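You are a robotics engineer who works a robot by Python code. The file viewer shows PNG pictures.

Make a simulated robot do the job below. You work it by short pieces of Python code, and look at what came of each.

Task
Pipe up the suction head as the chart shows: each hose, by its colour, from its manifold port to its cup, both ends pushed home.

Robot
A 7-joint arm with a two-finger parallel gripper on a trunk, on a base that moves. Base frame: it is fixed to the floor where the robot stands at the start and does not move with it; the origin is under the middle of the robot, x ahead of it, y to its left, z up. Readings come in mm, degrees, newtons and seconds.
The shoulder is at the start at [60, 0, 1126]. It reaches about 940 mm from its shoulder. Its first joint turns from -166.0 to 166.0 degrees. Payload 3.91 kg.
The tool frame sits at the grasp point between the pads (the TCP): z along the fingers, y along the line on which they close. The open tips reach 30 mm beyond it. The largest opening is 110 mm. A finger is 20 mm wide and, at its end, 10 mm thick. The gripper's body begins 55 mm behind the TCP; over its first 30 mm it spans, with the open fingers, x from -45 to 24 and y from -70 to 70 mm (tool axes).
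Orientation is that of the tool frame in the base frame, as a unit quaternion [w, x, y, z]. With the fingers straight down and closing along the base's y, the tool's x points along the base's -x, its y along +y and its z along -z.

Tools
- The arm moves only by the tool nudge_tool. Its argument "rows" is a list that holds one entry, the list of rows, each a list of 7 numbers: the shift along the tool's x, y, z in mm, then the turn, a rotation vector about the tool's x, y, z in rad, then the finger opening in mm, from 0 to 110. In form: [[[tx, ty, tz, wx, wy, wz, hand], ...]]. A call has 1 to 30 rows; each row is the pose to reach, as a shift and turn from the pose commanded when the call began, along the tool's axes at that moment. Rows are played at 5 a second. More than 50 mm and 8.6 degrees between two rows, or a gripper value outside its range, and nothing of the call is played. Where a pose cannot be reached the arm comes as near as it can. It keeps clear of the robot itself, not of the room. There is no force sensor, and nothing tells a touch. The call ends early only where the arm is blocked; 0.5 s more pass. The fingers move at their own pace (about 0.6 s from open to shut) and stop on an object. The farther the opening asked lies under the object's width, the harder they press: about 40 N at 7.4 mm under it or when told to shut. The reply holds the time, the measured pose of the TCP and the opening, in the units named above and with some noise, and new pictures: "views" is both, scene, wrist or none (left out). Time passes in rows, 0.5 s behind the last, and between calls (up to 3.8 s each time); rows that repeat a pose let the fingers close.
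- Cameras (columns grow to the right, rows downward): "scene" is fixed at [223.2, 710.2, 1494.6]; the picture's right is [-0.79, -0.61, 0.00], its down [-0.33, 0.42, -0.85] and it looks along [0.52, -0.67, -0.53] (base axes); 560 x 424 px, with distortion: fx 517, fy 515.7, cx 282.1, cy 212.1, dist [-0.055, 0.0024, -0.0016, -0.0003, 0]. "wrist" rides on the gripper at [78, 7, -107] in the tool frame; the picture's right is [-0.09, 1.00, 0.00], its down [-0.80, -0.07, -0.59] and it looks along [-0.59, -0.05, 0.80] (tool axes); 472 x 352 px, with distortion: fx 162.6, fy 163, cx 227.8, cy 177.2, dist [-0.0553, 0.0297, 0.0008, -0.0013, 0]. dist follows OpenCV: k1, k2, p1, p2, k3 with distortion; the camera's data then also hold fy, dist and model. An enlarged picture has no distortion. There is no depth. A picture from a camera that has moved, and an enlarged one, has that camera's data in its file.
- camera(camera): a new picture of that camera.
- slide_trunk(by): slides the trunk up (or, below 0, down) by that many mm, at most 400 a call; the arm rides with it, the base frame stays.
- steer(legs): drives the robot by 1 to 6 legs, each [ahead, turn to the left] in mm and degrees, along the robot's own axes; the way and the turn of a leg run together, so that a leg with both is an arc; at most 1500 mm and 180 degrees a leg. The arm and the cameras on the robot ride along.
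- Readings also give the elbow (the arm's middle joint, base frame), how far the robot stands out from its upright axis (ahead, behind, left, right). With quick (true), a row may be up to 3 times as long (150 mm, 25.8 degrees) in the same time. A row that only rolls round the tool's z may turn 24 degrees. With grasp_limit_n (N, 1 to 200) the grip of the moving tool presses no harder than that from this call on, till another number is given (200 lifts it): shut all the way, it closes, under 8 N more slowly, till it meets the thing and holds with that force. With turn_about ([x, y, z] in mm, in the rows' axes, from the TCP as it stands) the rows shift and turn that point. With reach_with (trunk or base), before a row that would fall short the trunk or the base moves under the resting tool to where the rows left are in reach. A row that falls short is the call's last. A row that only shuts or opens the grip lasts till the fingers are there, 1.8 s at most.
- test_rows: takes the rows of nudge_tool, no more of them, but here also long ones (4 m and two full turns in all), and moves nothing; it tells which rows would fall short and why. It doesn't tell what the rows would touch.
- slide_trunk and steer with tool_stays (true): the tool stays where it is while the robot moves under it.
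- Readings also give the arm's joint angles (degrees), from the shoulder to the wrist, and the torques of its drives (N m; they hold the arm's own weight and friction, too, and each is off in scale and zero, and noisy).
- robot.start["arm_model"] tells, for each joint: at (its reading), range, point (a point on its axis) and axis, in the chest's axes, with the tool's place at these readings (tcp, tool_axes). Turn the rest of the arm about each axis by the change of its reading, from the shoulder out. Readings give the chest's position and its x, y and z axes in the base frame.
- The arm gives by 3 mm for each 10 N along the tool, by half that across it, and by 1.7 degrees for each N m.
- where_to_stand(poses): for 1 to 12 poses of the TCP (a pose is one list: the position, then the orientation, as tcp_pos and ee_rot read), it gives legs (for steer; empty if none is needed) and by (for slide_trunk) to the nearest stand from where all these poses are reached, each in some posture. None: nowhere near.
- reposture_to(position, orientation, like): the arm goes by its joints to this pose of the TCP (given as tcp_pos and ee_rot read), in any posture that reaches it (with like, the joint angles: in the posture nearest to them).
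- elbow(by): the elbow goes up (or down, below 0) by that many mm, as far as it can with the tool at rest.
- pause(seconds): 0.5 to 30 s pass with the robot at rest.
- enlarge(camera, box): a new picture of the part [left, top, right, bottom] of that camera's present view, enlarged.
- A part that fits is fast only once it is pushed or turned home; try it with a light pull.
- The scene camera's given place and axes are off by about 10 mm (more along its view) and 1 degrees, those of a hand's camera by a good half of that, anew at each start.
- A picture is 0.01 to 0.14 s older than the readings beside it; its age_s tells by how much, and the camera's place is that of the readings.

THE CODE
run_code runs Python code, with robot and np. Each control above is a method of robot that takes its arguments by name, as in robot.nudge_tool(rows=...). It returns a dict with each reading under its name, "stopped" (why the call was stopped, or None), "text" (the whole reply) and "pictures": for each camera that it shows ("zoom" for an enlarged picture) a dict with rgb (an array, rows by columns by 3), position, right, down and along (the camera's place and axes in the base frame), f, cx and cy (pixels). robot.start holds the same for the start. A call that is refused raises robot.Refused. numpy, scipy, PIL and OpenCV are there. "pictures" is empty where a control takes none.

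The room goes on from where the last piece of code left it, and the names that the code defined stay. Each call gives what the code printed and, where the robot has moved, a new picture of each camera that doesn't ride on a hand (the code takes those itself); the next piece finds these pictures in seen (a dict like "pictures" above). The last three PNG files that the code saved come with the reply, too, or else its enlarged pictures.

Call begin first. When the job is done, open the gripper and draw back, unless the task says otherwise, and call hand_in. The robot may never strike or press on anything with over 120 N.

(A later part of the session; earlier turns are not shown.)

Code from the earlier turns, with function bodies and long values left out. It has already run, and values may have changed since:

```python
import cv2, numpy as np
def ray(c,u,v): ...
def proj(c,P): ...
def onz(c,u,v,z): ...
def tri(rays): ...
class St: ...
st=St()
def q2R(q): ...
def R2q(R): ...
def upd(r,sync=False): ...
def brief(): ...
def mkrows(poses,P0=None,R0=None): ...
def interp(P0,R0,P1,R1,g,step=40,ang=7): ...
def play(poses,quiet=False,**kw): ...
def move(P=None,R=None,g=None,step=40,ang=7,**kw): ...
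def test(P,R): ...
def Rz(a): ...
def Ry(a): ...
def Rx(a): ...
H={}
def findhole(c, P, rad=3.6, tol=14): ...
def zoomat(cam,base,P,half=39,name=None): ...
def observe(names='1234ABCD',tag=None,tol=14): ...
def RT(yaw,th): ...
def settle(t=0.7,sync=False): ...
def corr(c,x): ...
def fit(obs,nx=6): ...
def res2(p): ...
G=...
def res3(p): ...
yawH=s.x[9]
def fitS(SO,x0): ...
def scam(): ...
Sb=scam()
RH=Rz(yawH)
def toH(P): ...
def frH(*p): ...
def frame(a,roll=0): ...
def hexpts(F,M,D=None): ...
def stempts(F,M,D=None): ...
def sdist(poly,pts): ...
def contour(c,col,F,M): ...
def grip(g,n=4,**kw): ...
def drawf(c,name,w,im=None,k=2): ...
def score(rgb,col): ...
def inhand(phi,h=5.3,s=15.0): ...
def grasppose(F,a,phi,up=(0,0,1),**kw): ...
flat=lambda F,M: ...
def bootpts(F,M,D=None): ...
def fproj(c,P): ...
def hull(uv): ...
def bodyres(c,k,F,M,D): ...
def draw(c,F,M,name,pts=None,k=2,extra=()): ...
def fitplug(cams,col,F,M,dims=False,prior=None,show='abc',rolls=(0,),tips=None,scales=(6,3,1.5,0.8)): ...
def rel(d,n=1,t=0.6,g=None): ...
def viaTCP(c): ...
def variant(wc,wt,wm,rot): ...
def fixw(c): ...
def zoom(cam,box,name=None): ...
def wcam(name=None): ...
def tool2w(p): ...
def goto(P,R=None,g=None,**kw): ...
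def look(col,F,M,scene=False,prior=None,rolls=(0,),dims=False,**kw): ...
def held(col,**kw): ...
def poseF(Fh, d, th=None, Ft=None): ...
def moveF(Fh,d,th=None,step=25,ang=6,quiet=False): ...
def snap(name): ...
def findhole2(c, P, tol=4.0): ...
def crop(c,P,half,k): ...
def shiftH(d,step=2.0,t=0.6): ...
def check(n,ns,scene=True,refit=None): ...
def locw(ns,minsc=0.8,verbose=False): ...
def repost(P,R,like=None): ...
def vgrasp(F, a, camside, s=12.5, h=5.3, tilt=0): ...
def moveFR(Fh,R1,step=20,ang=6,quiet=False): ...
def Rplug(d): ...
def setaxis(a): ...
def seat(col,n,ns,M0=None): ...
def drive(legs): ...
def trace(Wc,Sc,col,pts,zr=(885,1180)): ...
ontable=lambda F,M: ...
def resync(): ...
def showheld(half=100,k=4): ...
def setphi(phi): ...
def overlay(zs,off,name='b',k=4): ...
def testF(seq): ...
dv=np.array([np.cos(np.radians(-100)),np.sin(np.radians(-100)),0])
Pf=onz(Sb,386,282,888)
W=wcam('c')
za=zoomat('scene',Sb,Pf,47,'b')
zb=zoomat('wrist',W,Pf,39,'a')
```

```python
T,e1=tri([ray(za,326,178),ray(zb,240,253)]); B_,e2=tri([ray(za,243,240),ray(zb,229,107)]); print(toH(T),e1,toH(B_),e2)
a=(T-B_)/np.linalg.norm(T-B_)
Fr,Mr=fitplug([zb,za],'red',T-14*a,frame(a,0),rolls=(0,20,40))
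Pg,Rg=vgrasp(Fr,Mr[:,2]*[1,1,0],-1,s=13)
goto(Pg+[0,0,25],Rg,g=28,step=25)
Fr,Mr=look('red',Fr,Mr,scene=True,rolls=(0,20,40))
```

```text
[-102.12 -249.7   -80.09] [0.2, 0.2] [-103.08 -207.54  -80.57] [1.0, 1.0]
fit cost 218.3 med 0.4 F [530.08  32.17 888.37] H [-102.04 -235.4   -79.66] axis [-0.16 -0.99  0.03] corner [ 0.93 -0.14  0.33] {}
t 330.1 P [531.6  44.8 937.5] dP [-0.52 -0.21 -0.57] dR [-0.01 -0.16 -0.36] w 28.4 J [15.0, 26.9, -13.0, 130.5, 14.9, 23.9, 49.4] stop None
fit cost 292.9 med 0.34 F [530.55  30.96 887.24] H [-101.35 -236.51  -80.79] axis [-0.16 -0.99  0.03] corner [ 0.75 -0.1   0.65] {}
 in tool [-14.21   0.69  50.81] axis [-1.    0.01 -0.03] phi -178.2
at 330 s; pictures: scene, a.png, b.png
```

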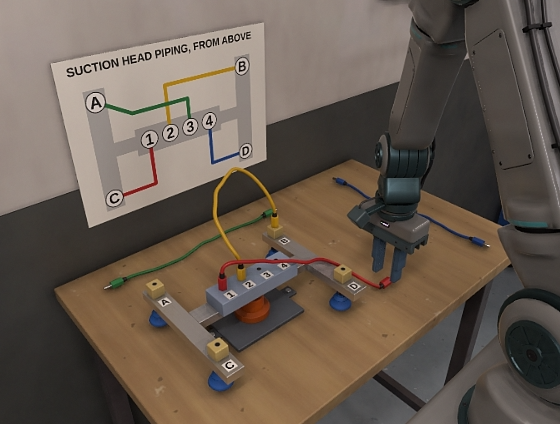

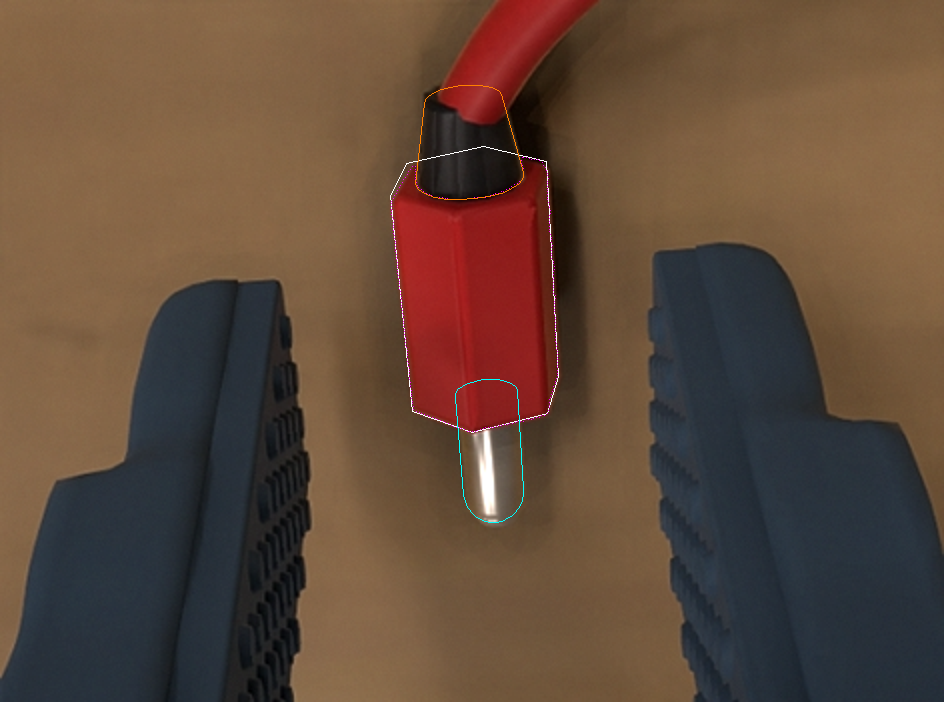

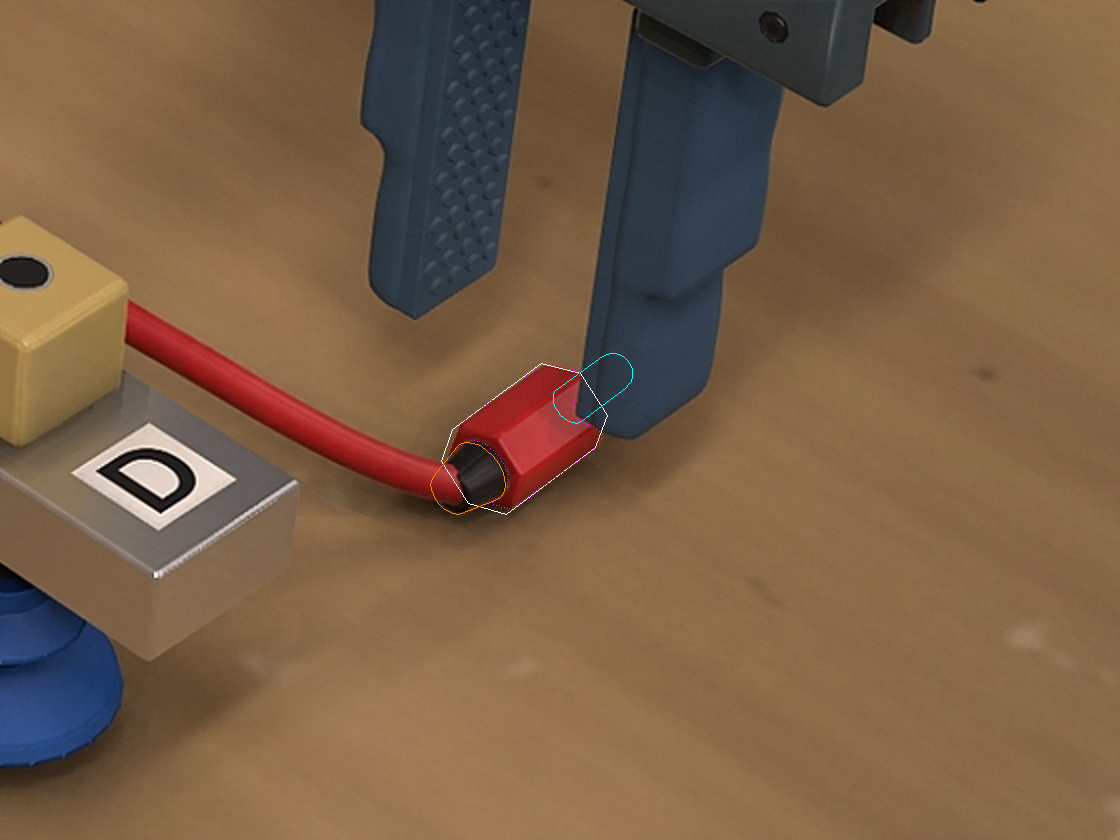

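```python
Fr[2]=887.2
Pg,Rg=vgrasp(Fr,Mr[:,2]*[1,1,0],-1,s=13,h=5.0)
goto(Pg,Rg,g=24,step=8)
Fr,Mr=look('red',Fr,Mr,prior=ontable); Ft0,Mt0=st.Ft.copy(),st.Mt.copy()
look('red',Fr,Mr,prior=flat)
grip(15,2,quiet=True); grip(0,4)
st.Ft,st.Mt=Ft0.copy(),Mt0.copy(); st.Ft[1]=0
shiftH([0,4,15],step=6,t=0.5); moveFR([-105,-205,30],st.cR,step=15); settle(0.5)
showheld(130,4)
```

```text
t 331.7 P [532.6  43.9 913.2] dP [-0.    0.11  1.  ] dR [ 0.07 -0.09  0.16] w 23.5 J [17.0, 30.7, -10.8, 130.3, 16.5, 20.3, 47.4] stop None
fit cost 159.4 med 0.3 F [530.09  31.78 887.2 ] H [-101.96 -235.78  -80.83] axis [-0.15 -0.99  0.  ] corner [ 0.78 -0.12  0.62] {}
 in tool [-12.3   -0.63  24.98] axis [-1.  0. -0.] phi -179.9
fit cost 165.7 med 0.35 F [530.06  31.67 887.04] H [-101.96 -235.89  -80.99] axis [-0.15 -0.99  0.  ] corner [ 0.78 -0.12  0.62] {}
 in tool [-12.42  -0.64  25.14] axis [-1.    0.   -0.01] phi -179.7
t 333.6 P [532.8  43.9 913.1] dP [0.2  0.11 0.9 ] dR [ 0.07 -0.09  0.32] w 13.7 J [16.9, 30.7, -10.8, 130.2, 16.5, 20.3, 47.4] stop None
t 337.0 P [ 533.5   73.8 1023.8] dP [-0.97 -0.96  0.79] dR [0.09 0.07 0.16] w 13.7 J [5.4, 13.7, -18.6, 130.5, 7.5, 36.7, 59.7] stop None
at 338 s; pictures: scene, a.png, b.png
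```

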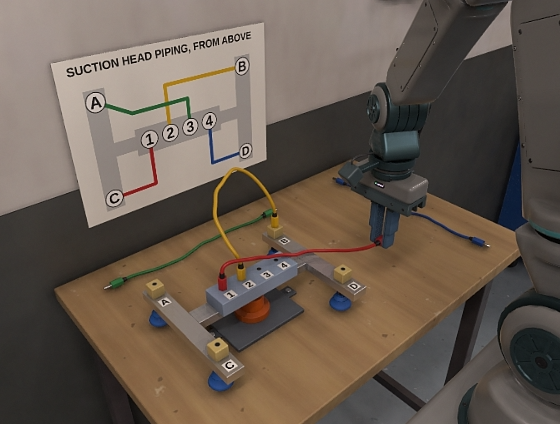

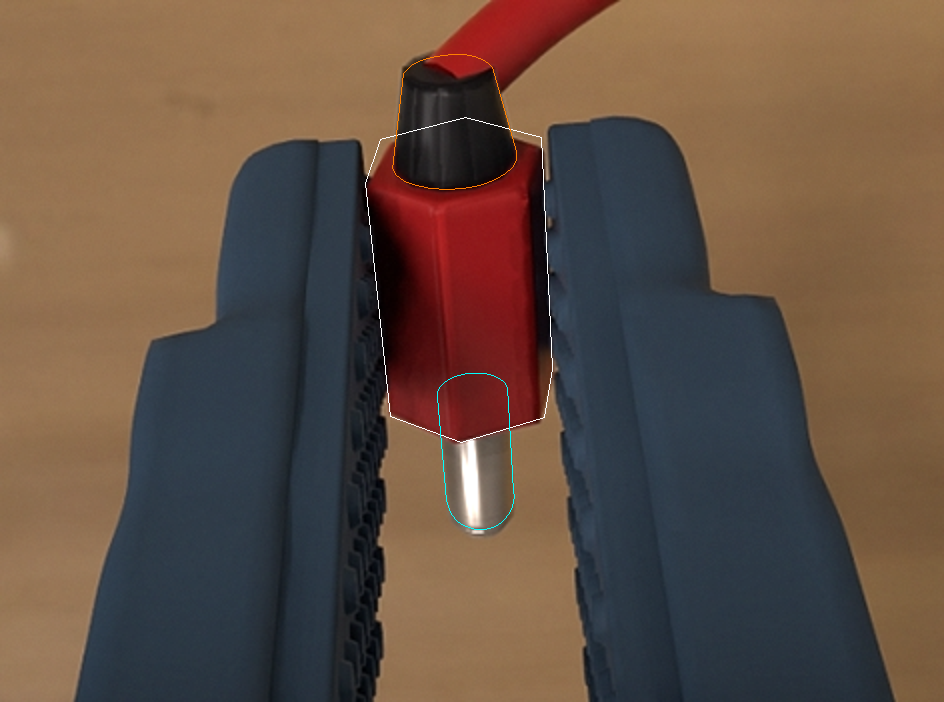

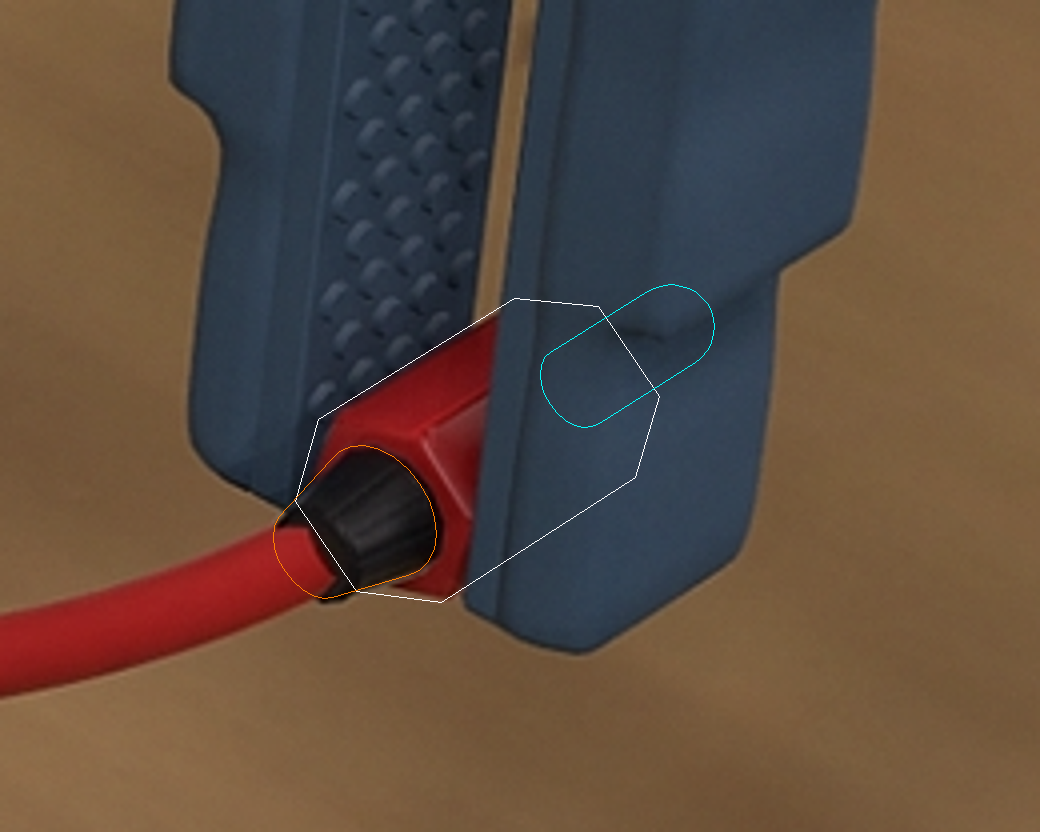

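```python
def Rv(aH): return RT(aH+yawH,0)   # upright hand, camera on the hose side, stem pointing along aH
seq=[([-140,-130,70],Rv(-110)),([-165,-30,50],Rv(-135)),([-160,35,-20],Rv(-148)),([-160,35,-79.5],Rv(-148))]
print(testF(seq))
for F_,R_ in seq[:3]: moveFR(F_,R_,step=18)
settle(0.5); print(toH(st.r['elbow'])); W=wcam('a')
```

```text
every row is in reach
t 339.2 P [ 516.9  152.2 1064.7] dP [-0.6  -1.05  1.69] dR [0.   0.   0.17] w 13.7 J [-6.6, 1.8, -18.5, 136.4, 0.8, 41.8, 97.9] stop None
t 341.0 P [ 513.6  251.1 1044.3] dP [-0.86 -1.39  1.29] dR [ 0.03 -0.11  0.19] w 13.7 J [-16.5, 1.1, -9.6, 141.9, 0.4, 37.0, 142.0] stop None
t 342.6 P [531.5 312.5 972.5] dP [-0.68 -0.63 -0.51] dR [0.   0.   0.18] w 13.7 J [-24.7, 14.8, -6.5, 141.6, 4.0, 23.8, 163.3] stop None
[-319.76   -9.26  514.97]
at 343 s; pictures: scene, a.png
```

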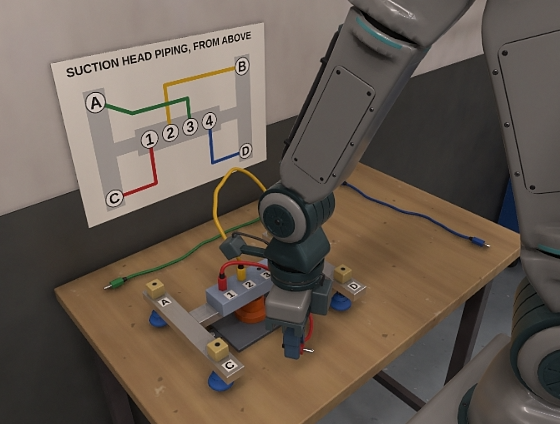

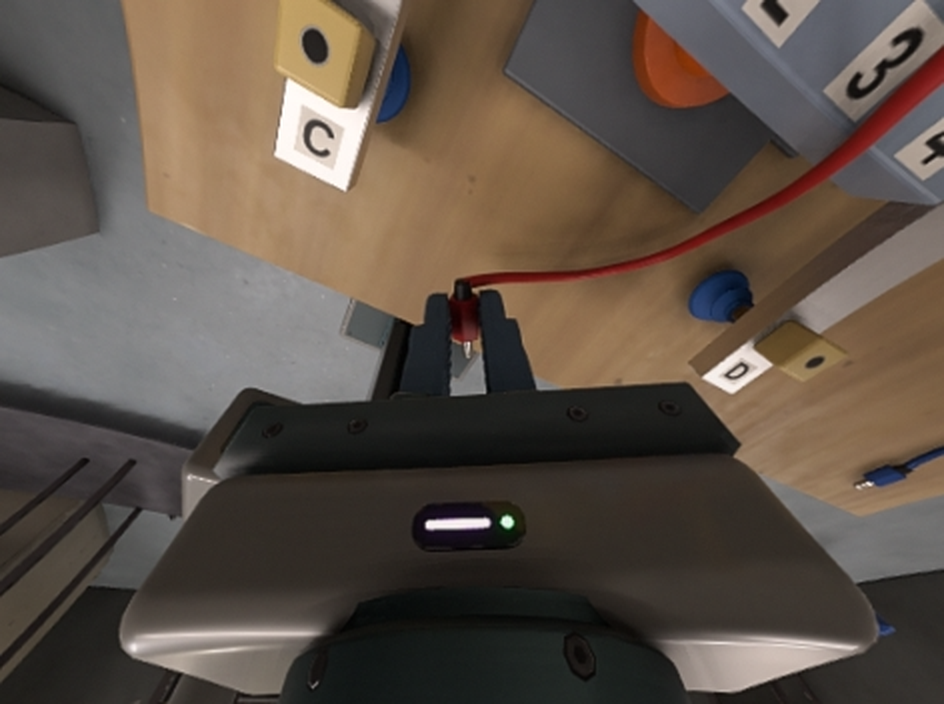

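```python
moveFR([-155,35,-79.8],Rv(-148),step=12); settle(0.5)
grip(20,3,quiet=True); grip(30,3)
move(st.cP+[0,0,30],step=10); move(st.cP+[0,0,130],step=30); settle(1)
W=wcam('a')
```

```text
t 344.7 P [536.7 312.6 914.9] dP [-0.4   0.35  1.69] dR [0.  0.  0.2] w 13.7 J [-24.3, 25.9, -6.6, 141.5, 12.7, 13.2, 154.3] stop None
t 347.4 P [536.6 312.9 915. ] dP [-0.5   0.65  1.79] dR [0.  0.  0.2] w 29.6 J [-24.4, 25.9, -6.7, 141.5, 12.7, 13.2, 154.4] stop None
t 348.4 P [535.4 311.6 943.3] dP [-1.7  -0.65  0.09] dR [0.  0.  0.2] w 29.6 J [-27.4, 20.6, -10.0, 141.4, 11.0, 18.6, 156.0] stop None
t 350.3 P [ 538.2  311.3 1074.7] dP [ 1.1  -0.95  1.49] dR [0.   0.   0.18] w 29.6 J [-33.8, 0.9, -15.8, 135.3, 0.3, 43.8, 166.2] stop None
at 351 s; pictures: scene, a.png
```

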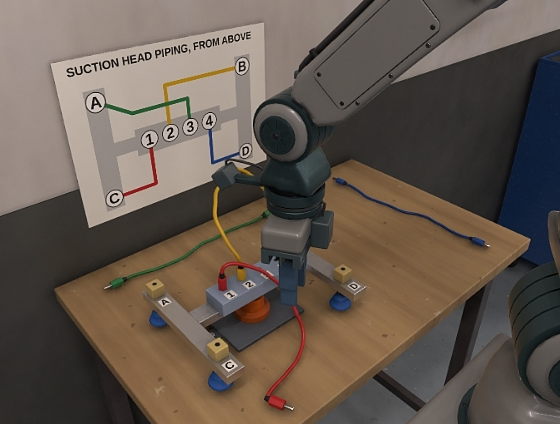

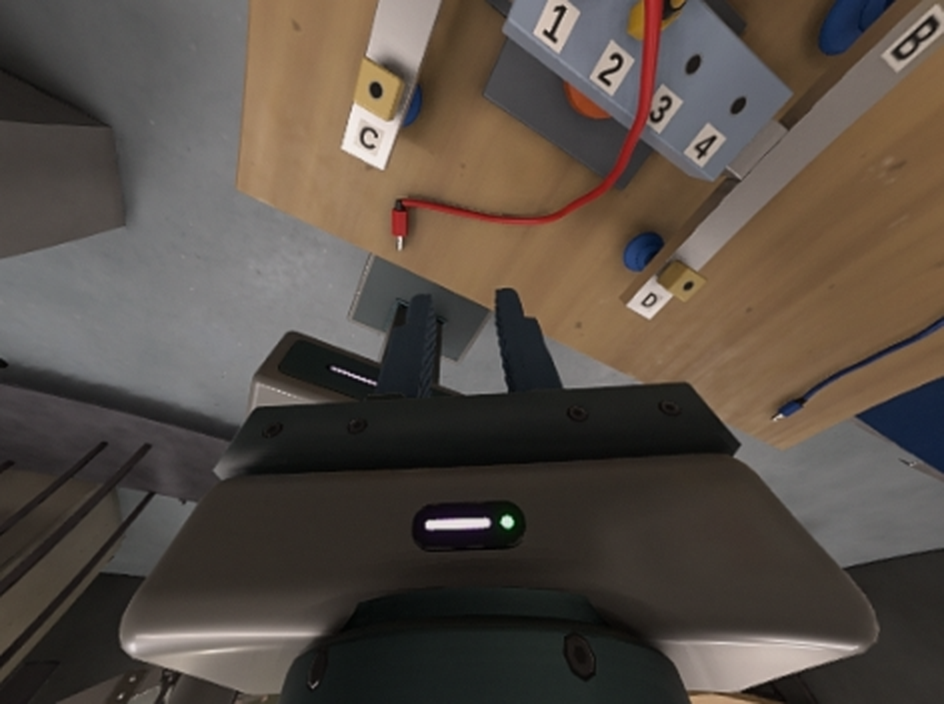

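```python
Pf=onz(W,200,110,888); print(toH(Pf))
za=zoomat('scene',Sb,Pf,47,'b'); zb=zoomat('wrist',W,Pf,39,'a')
```

```text
[-166.05   90.74  -80.03]
at 351 s; pictures: b.png, a.png
```

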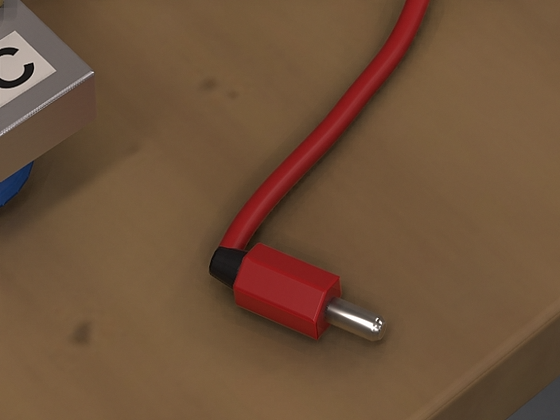

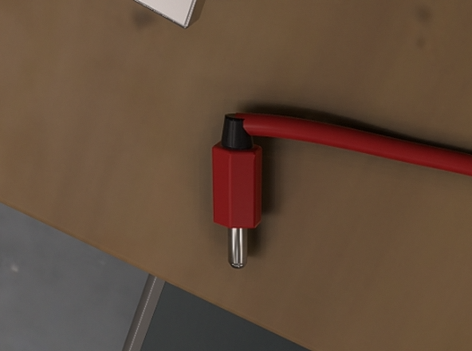

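```python
T,e1=tri([ray(za,385,329),ray(zb,238,268)]); B_,e2=tri([ray(za,213,261),ray(zb,233,115)]); print(toH(T),e1,toH(B_),e2)
a=(T-B_)/np.linalg.norm(T-B_)
Fr,Mr=fitplug([zb,za],'red',T-14*a,frame(a,0),rolls=(0,20,40))
aH=np.degrees(np.arctan2(*(Mr[:,2]@RH)[[1,0]])); print(aH)
move(frH(-150,80,150),quiet=True)
for y in (-100,-20,60,140,185):
    move(None,Rv(y),ang=8,quiet=True); brief()
print(test(st.cP,Rv(aH-10)),test(st.cP,Rv(aH)))
```

```text
[-191.32   80.21  -79.26] [0.4, 0.4] [-150.52   97.89  -79.24] [0.3, 0.3]
fit cost 247.4 med 0.4 F [511.7  361.77 888.64] H [-178.32   85.78  -79.38] axis [-0.98 -0.2  -0.  ] corner [ 0.16 -0.76  0.63] {}
-158.07749477137054
t 354.2 P [ 538.5  350.9 1118.4] dP [-0.05 -0.18  0.37] dR [-0.03 -0.16  0.22] w 29.6 J [-19.9, -2.4, 5.1, 130.0, 0.1, 52.3, 125.2] stop None
t 356.7 P [ 538.6  350.9 1118.6] dP [ 0.05 -0.18  0.57] dR [-0.17 -0.19  0.26] w 29.6 J [-21.5, -2.3, 3.6, 129.9, -0.1, 52.4, 45.3] stop None
t 359.4 P [ 538.4  349.2 1117.9] dP [-0.15 -1.88 -0.13] dR [-0.26  0.01  0.12] w 29.6 J [-23.1, -2.2, 1.9, 129.9, -0.1, 52.4, -34.5] stop None
t 362.0 P [ 539.6  351.2 1117.8] dP [ 1.05  0.12 -0.23] dR [-0.2  -0.16  0.27] w 29.6 J [-24.7, -2.3, 0.4, 129.9, -0.2, 52.4, -114.5] stop None
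t 363.6 P [ 538.3  350.1 1118.2] dP [-0.25 -0.98  0.17] dR [-0.01 -0.11  0.24] w 29.6 J [-25.6, -2.4, -0.6, 130.0, -0.3, 52.2, -159.6] stop None
every row is in reach every row is in reach
at 364 s; pictures: scene, a.png, b.png
```

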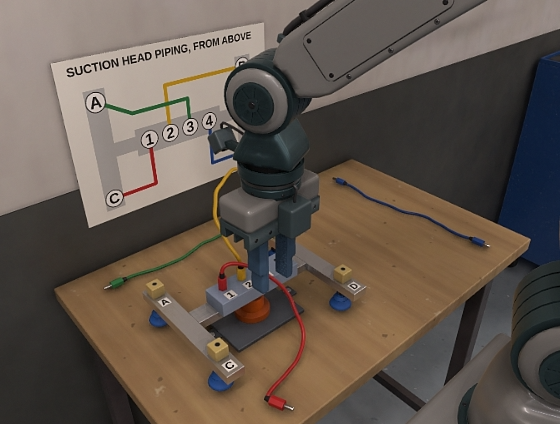

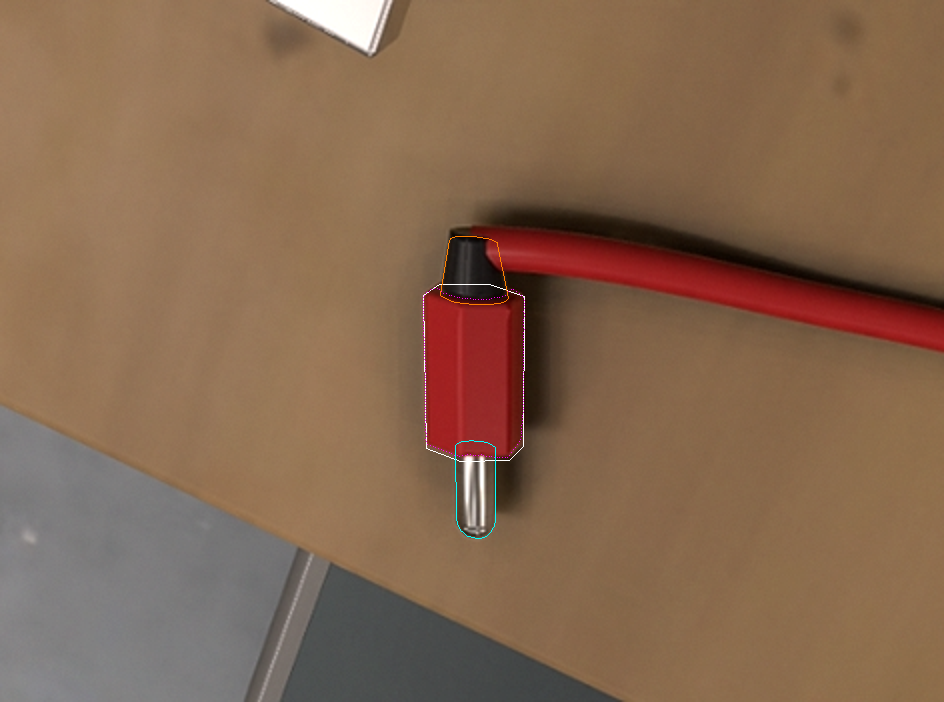

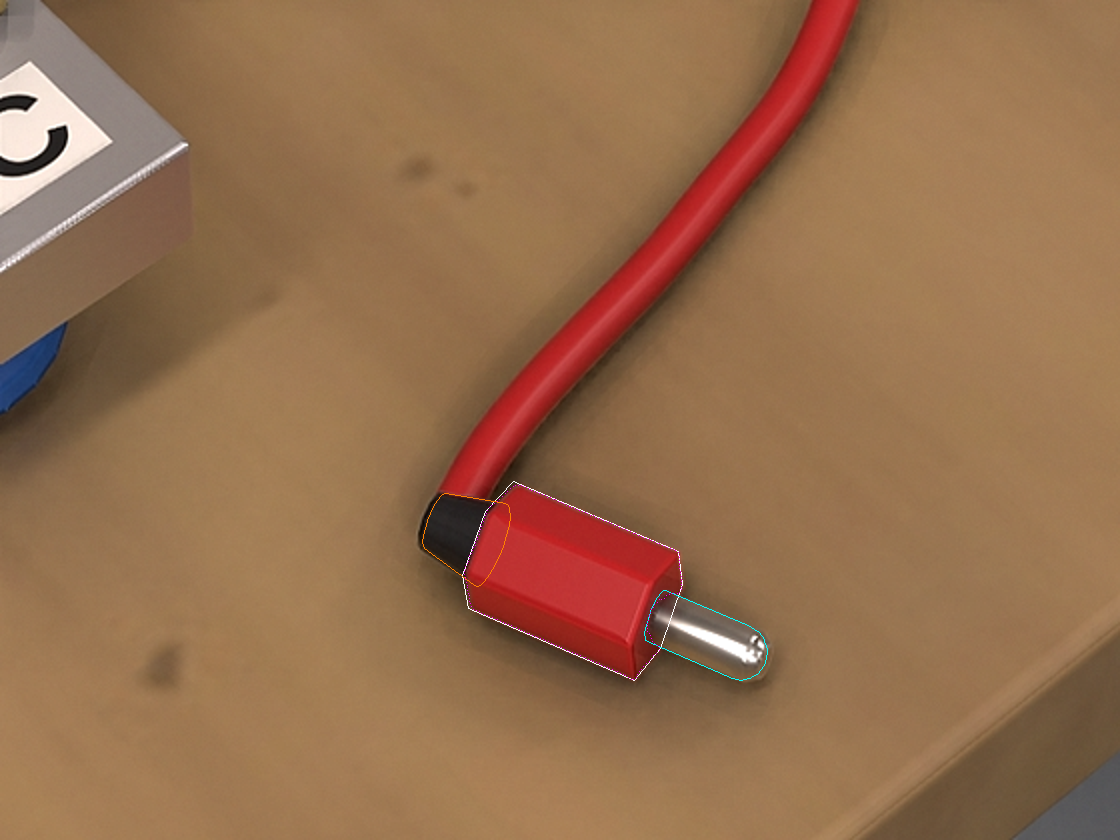

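```python
Fr[2]=887.3
ag=Rz(196+yawH)@[1,0,0]; Cc=Fr-12*Mr[:,2]
Pg,Rg=vgrasp(Cc+12*ag,ag,-1,s=12,h=5.0)
print(test(Pg,Rg))
move(Pg+[0,0,90],Rg,g=26,step=25); goto(Pg+[0,0,20],Rg,step=20)
Fr,Mr=look('red',Fr,Mr,prior=ontable)
```

```text
every row is in reach
t 365.0 P [ 523.5  363.5 1001.8] dP [ 0.05 -0.71 -0.54] dR [-0.35  0.1  -0.1 ] w 25.6 J [-26.5, 10.6, 1.9, 139.8, -1.2, 29.9, -166.0] stop None
t 366.7 P [522.9 363.3 933.1] dP [-0.55 -0.91  0.76] dR [-0.34 -0.02 -0.1 ] w 25.6 J [-21.9, 22.5, 6.9, 141.5, -10.1, 16.5, -157.3] stop None
fit cost 121.0 med 0.3 F [511.63 362.24 887.2 ] H [-178.47   86.23  -80.83] axis [-0.98 -0.19  0.  ] corner [ 0.16 -0.78  0.6 ] {}
 in tool [-11.88   0.57  45.17] axis [-0.99  0.1   0.  ] phi 179.9
at 367 s; pictures: scene, a.png
```

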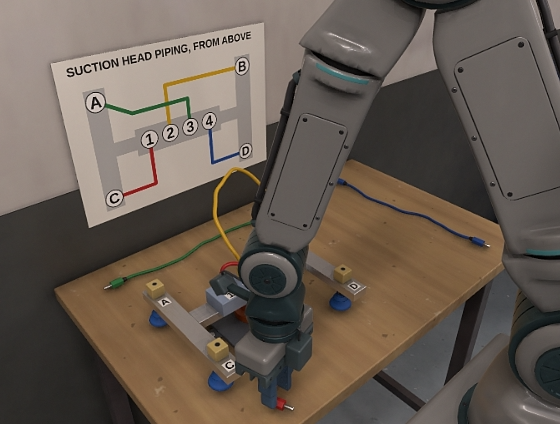

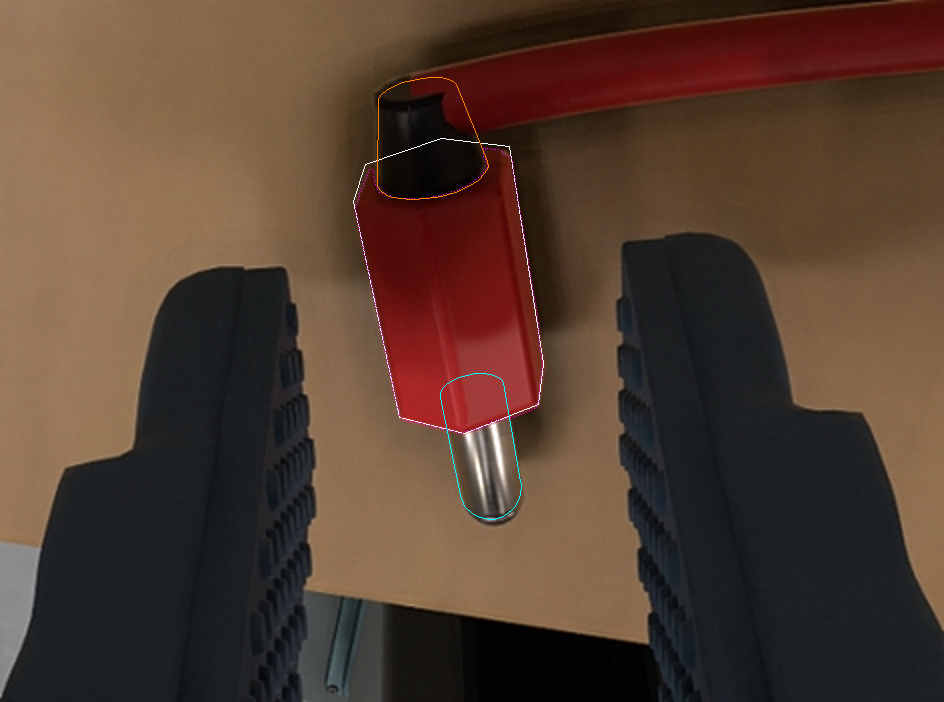

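```python
goto(Pg,Rg,step=7)
Fr,Mr=look('red',Fr,Mr,prior=ontable); Ft0,Mt0=st.Ft.copy(),st.Mt.copy()
grip(17,2,quiet=True); grip(0,4)
st.Ft,st.Mt=Ft0.copy(),Mt0.copy(); st.Ft[1]=0; setaxis([-1,0,0])
shiftH([0,0,15],step=6,t=0.5); moveFR([-175,90,20],st.cR,step=20); settle(0.5)
showheld(130,4)
```

```text
t 368.2 P [523.6 363.8 913.4] dP [ 0.15 -0.41  1.06] dR [-0.34 -0.02 -0.1 ] w 25.6 J [-21.3, 26.1, 7.6, 141.6, -15.8, 13.2, -151.8] stop None
fit cost 144.2 med 0.4 F [511.88 362.16 887.2 ] H [-178.21   86.19  -80.83] axis [-0.98 -0.2   0.  ] corner [ 0.16 -0.79  0.6 ] {}
 in tool [-11.66   0.77  25.17] axis [-0.99  0.1   0.  ] phi 179.9
t 370.1 P [523.8 364.  913.2] dP [ 0.35 -0.21  0.86] dR [-0.35  0.1   0.36] w 13.4 J [-21.3, 26.1, 7.7, 141.5, -16.0, 13.3, -152.0] stop None
t 373.0 P [ 527.3  366.  1015.1] dP [-0.01 -0.52  1.9 ] dR [-0.35  0.1   0.36] w 13.4 J [-11.2, 9.6, 18.4, 138.6, -6.1, 32.6, -161.3] stop None
at 374 s; pictures: scene, a.png, b.png
```

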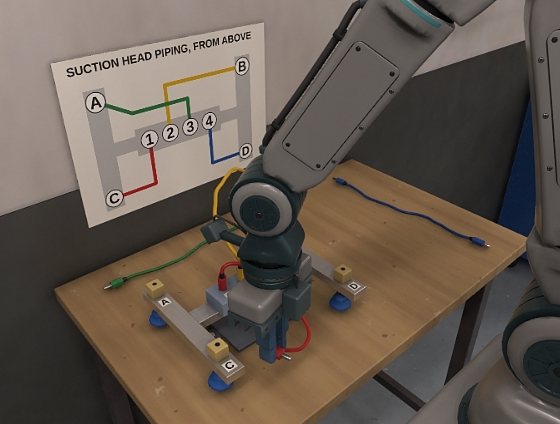

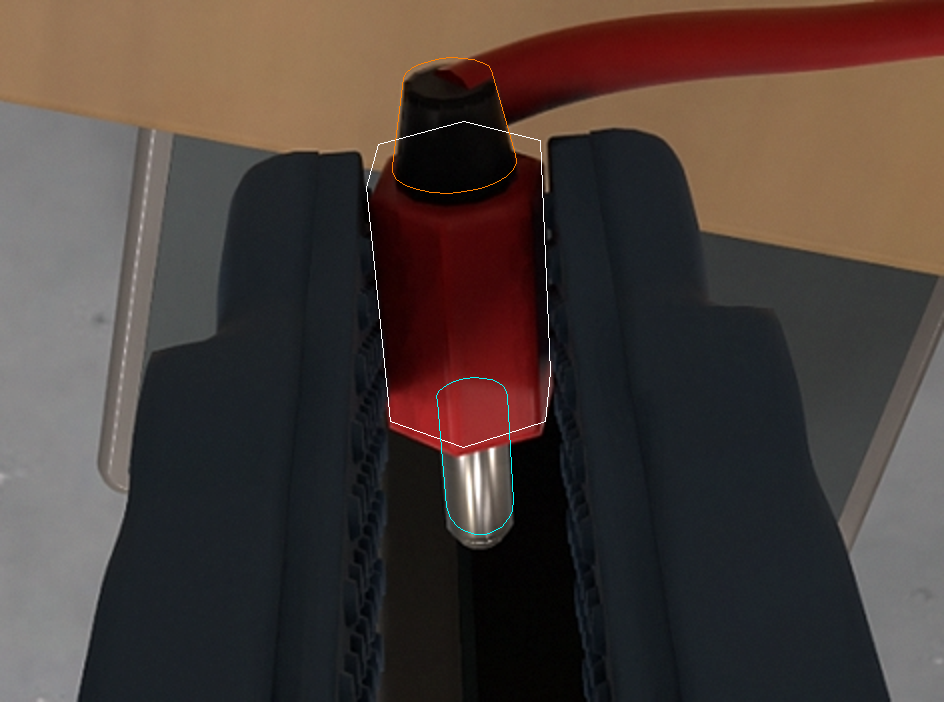

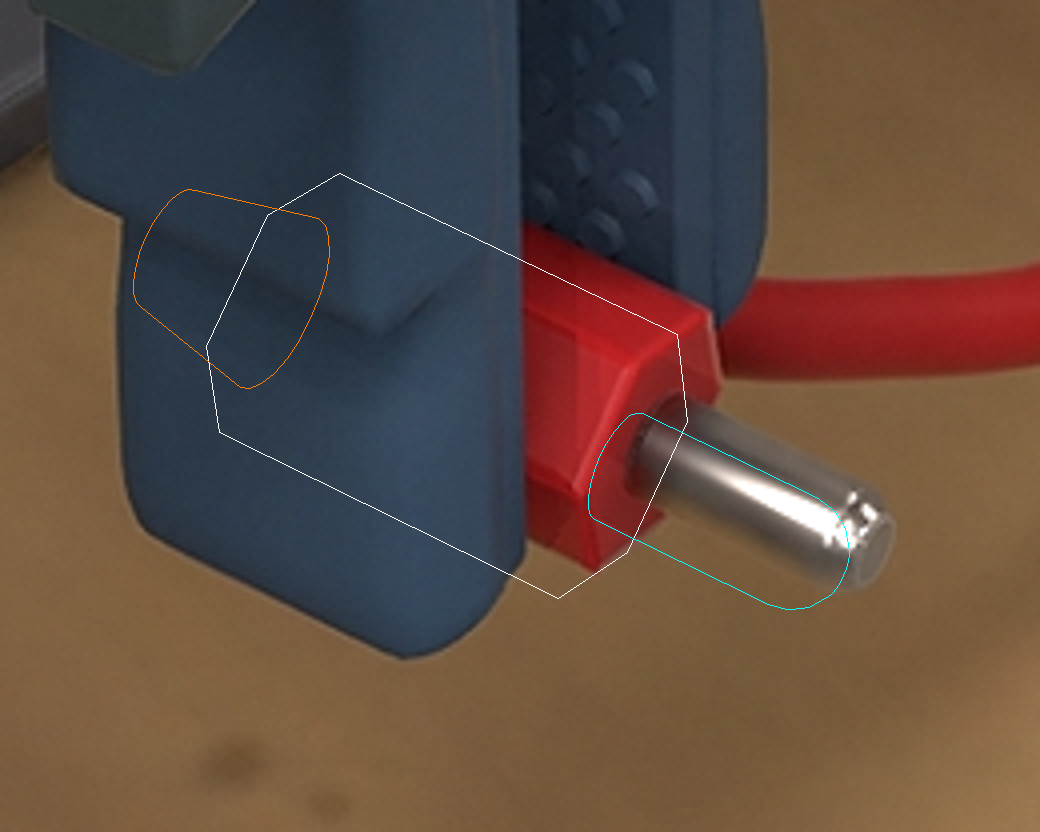

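```python
st.Ft=np.array([-12.4,0,24.7])
seq=[([-150,130,80],Rv(105)),([-110,135,80],Rplug(-75)),([-85,125,40],Rplug(-75)),([-85,125,-6],Rplug(-75))]
print(testF(seq))
for F_,R_ in seq[:3]: moveFR(F_,R_,step=18)
settle(0.7); print(toH(st.r['elbow'])); W=wcam('a')
```

```text
every row is in reach
t 377.5 P [ 548.3  387.2 1074.3] dP [-0.12 -0.74  1.57] dR [0.16 0.17 0.27] w 13.4 J [-20.0, 5.2, 10.9, 130.4, -1.3, 44.6, -72.9] stop None
t 381.1 P [ 586.4  422.3 1060.6] dP [ 0.85 -0.47  0.17] dR [-0.1  -0.23  0.21] w 13.4 J [-58.3, 47.2, -2.5, 105.8, -50.7, 106.4, -21.5] stop None
t 382.1 P [ 608.   407.8 1021.6] dP [-0.39 -0.71  1.17] dR [ 0.01 -0.23 -0.13] w 13.4 J [-58.9, 53.1, -7.3, 103.1, -50.8, 100.9, -22.0] stop None
[-270.18  217.87  358.17]
at 383 s; pictures: scene, a.png
```

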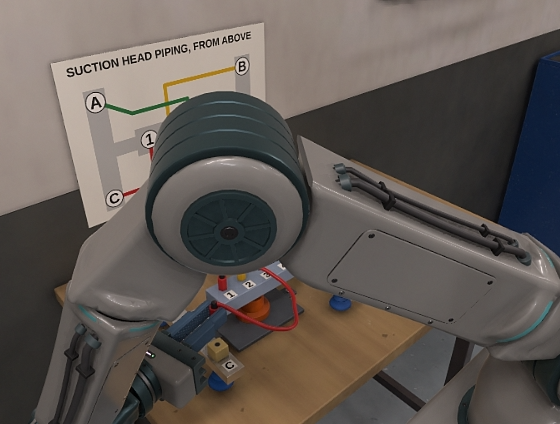

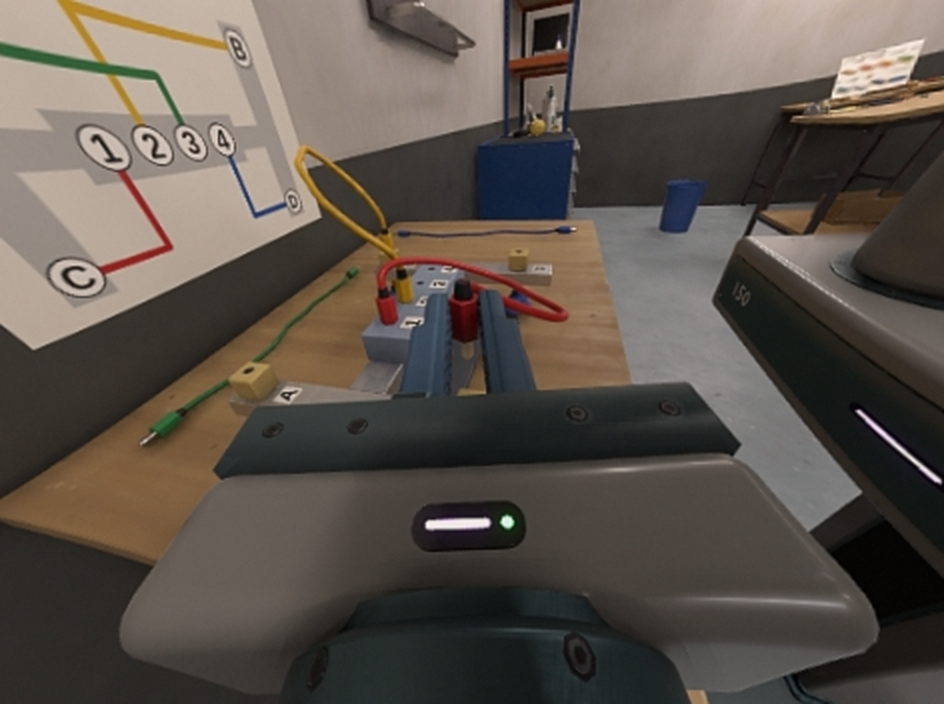

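```python
moveFR(np.array(G['C'])+[0,0,20],Rplug(-75),step=10); settle(0.7)
check('C','34ACD')
```

```text
t 383.9 P [608.8 408.3 996.5] dP [ 0.41 -0.21  2.07] dR [ 0.01 -0.23  0.1 ] w 13.4 J [-58.7, 56.4, -7.0, 101.9, -50.3, 99.8, -20.3] stop None
  holes 34ACD hand off [ 0.43 -0.31  1.35] rot [-0.1   0.04  0.08] res max 0.1
F rel [ 0.48 -0.27 21.3 ] tip rel [ 0.52 -0.26  7.3 ] axis [ 0.  0. -1.] dP [ 0.46 -0.23  2.17] w 13.4 tq [-0.69, -21.55, -1.41, -2.84, -0.51, 0.78, 0.02]
at 385 s; pictures: scene, a.png, b.png
```

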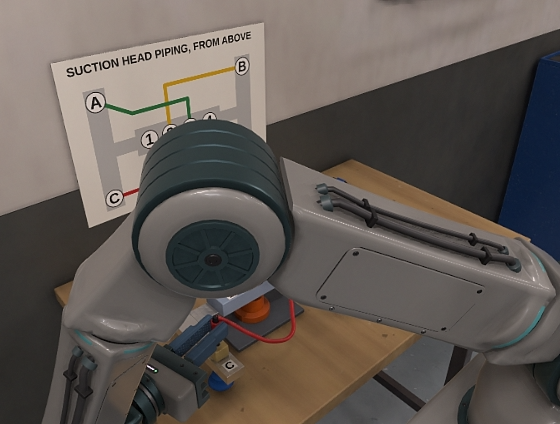

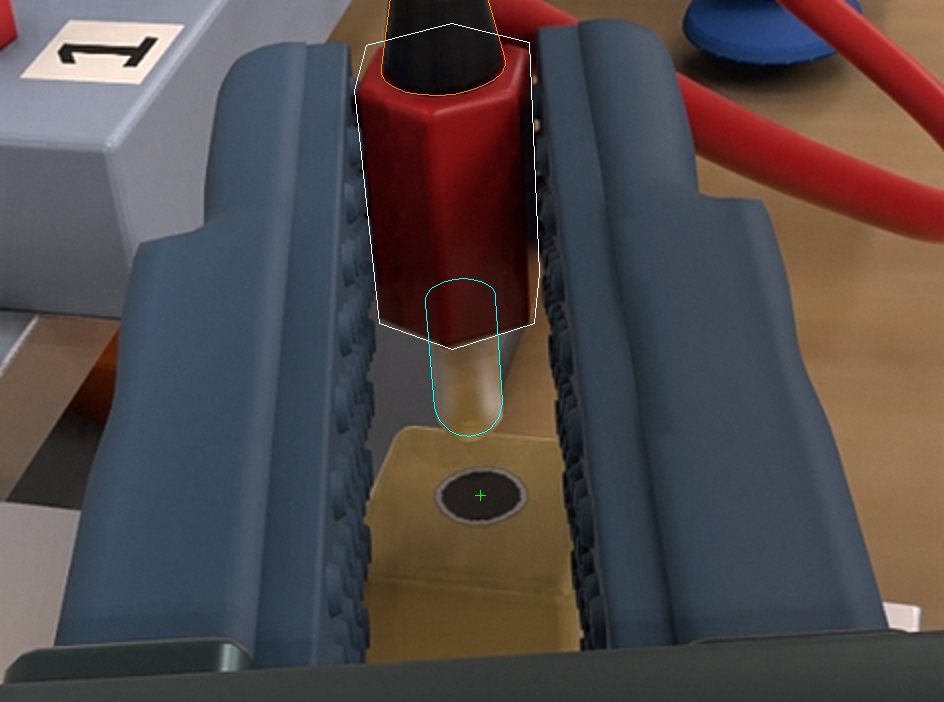

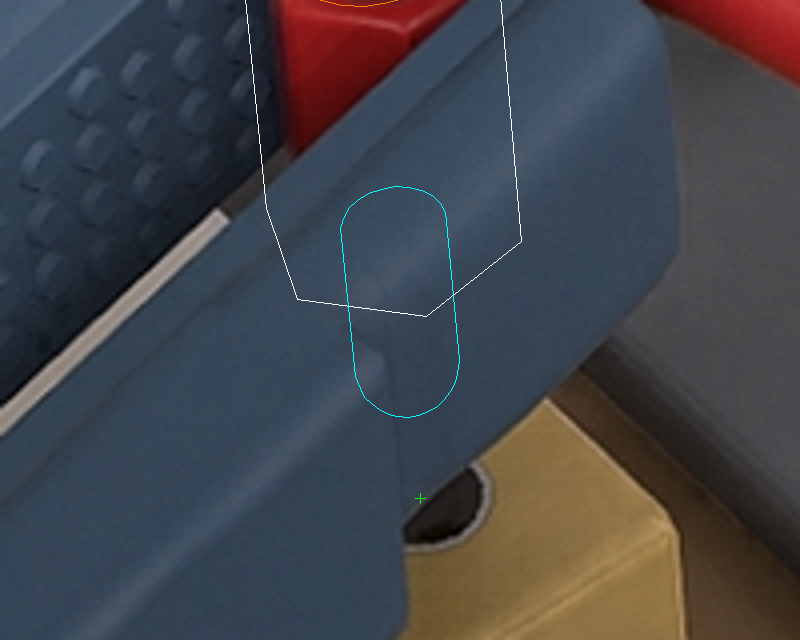

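```python
for n in 'ACD34':
    z=zoomat('scene',Sb,H[n],47); f=findhole2(z,H[n],4); print(n,f)
zs=zoomat('scene',Sb,H['C']+[0,0,25],47); zw=st.zw
Fw=zw['P']+zw['R']@st.Ft; Mw=zw['R']@st.Mt
draw(crop(zs,H['C']+[0,0,28],130,4),Fw,Mw,'b',k=4,extra=[H['C']])
```

```text
A (array([298.27, 203.28]), array([-0.81, -3.81,  0.  ]), 0.24092349410057068)
C (array([283.04, 210.27]), array([-0.08, -0.01,  0.  ]), 0.6154516339302063)
D (array([265.33, 207.35]), array([2.6 , 2.35, 0.  ]), 0.21739257872104645)
3 (array([266.12, 205.58]), array([3.31, 2.06, 0.  ]), 0.05418044328689575)
4 (array([291.59, 210.68]), array([-3.13, -2.02,  0.  ]), 0.23010054230690002)
at 385 s; pictures: b.png
```

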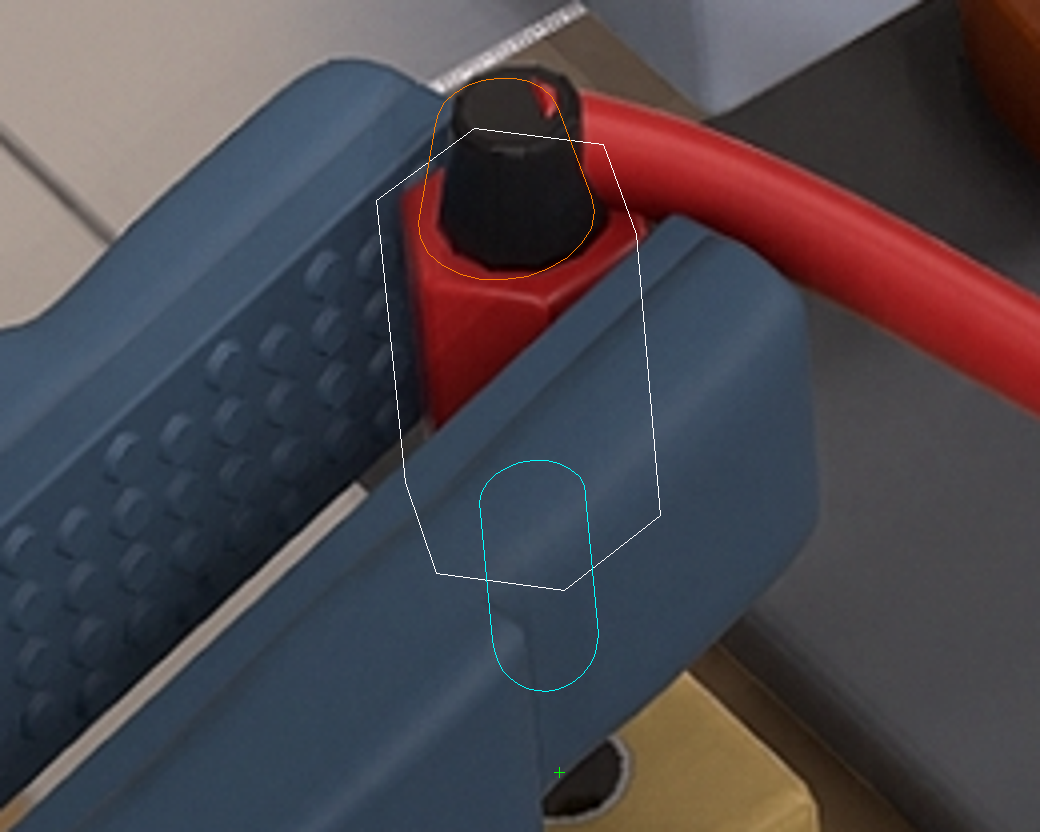

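```python
st.Ft=np.array([-12.65,0,25.15])
shiftH([-0.65,0.75,-4.5]); check('C','34ACD',scene=False)
shiftH([0,0,-7]); check('C','34AD',scene=False)
```

```text
holes 34AD hand off [ 1.36 -0.4   0.71] rot [-0.14  0.12  0.07] res max 0.1
F rel [ 0.88 -0.03 15.89] tip rel [ 0.92 -0.01  1.89] axis [ 0.  0. -1.] dP [ 1.28 -0.85  0.87] w 13.4 tq [-0.71, -21.7, -1.43, -2.76, -0.52, 0.78, 0.01]
  holes 34AD hand off [0.18 0.4  2.02] rot [-0.05  0.02 -0.01] res max 0.2
F rel [-0.29  0.72 10.29] tip rel [-0.25  0.7  -3.71] axis [ 0. -0. -1.] dP [-0.48  1.07  2.17] w 13.4 tq [0.06, -20.22, -1.38, -2.76, -0.5, 0.07, 0.06]
at 388 s; pictures: scene, a.png
```

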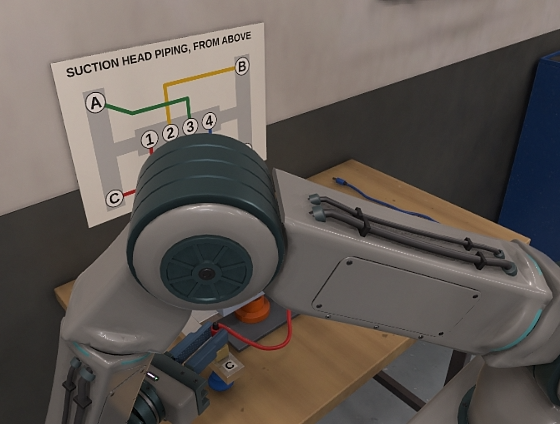

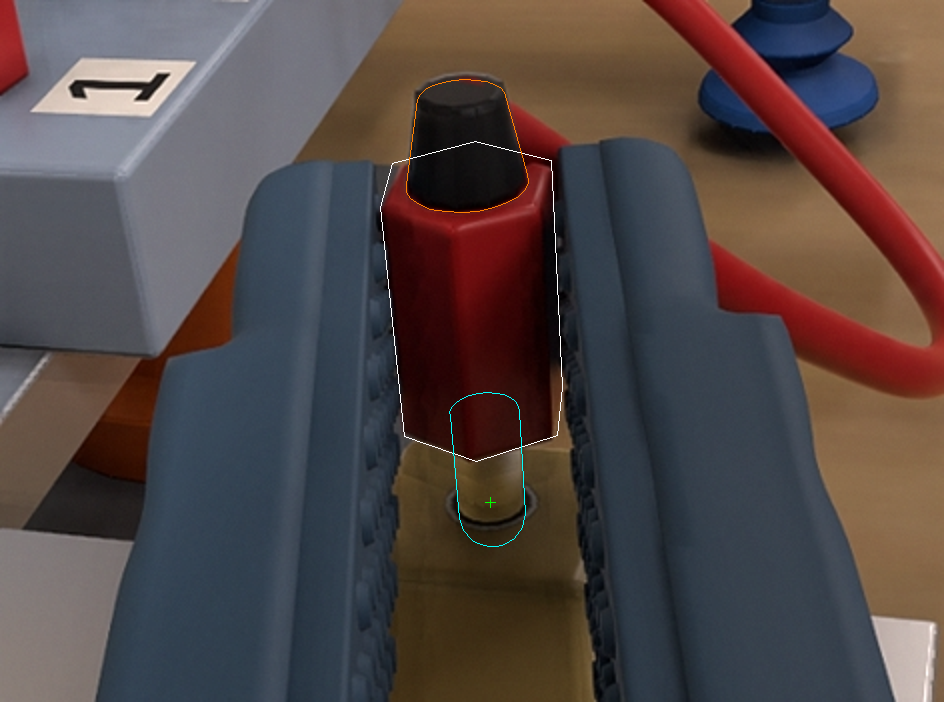

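```python
shiftH([-0.2,0.2,-5]); check('C','34AD',scene=False)
shiftH([0,0,-4]); check('C','34AD',scene=False)
shiftH([0,0,-2.5]); check('C','34AD',scene=False)
shiftH([0,0,-2.5]); check('C','34AD',scene=False)
shiftH([0,0,-1.5]); check('C','34AD',scene=False)
```

```text
holes 34AD hand off [0.37 0.31 2.65] rot [-0.07 -0.01  0.  ] res max 0.2
F rel [-0.29  0.79  6.02] tip rel [-0.2   0.72 -7.98] axis [ 0.01 -0.   -1.  ] dP [-0.59  0.31  3.37] w 13.4 tq [0.15, -19.4, -1.06, -2.58, -0.26, -0.34, 0.06]
  holes 34AD hand off [0.43 0.5  4.54] rot [-0.1   0.02  0.05] res max 0.2
F rel [-0.2   0.89  4.09] tip rel [-0.07  0.73 -9.91] axis [ 0.01 -0.01 -1.  ] dP [-1.22  1.    4.87] w 13.4 tq [0.33, -16.95, -0.18, -2.17, 0.49, -1.43, 0.04]
  holes 34AD hand off [0.78 0.67 3.25] rot [-0.08  0.04 -0.07] res max 0.2
F rel [0.1  1.04 0.31] tip rel [  0.16   0.86 -13.69] axis [ 0.   -0.01 -1.  ] dP [-0.42  1.05  4.87] w 13.4 tq [0.22, -17.8, -0.4, -2.12, 0.35, -1.04, 0.05]
  holes 34AD hand off [0.67 0.6  5.33] rot [-0.06  0.02  0.01] res max 0.2
F rel [0.02 0.92 0.01] tip rel [  0.14   0.68 -13.99] axis [ 0.01 -0.02 -1.  ] dP [-0.42  1.05  7.27] w 13.4 tq [0.3, -15.82, 0.28, -2.07, 0.72, -1.9, 0.08]
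  holes 34AD hand off [0.43 0.57 6.91] rot [-0.15  0.05  0.01] res max 0.2
F rel [-0.11  0.89  0.14] tip rel [  0.04   0.61 -13.85] axis [ 0.01 -0.02 -1.  ] dP [-0.53  1.13  8.67] w 13.4 tq [0.59, -13.21, 1.13, -1.11, 1.76, -2.78, 0.06]
at 394 s; pictures: scene, a.png
```

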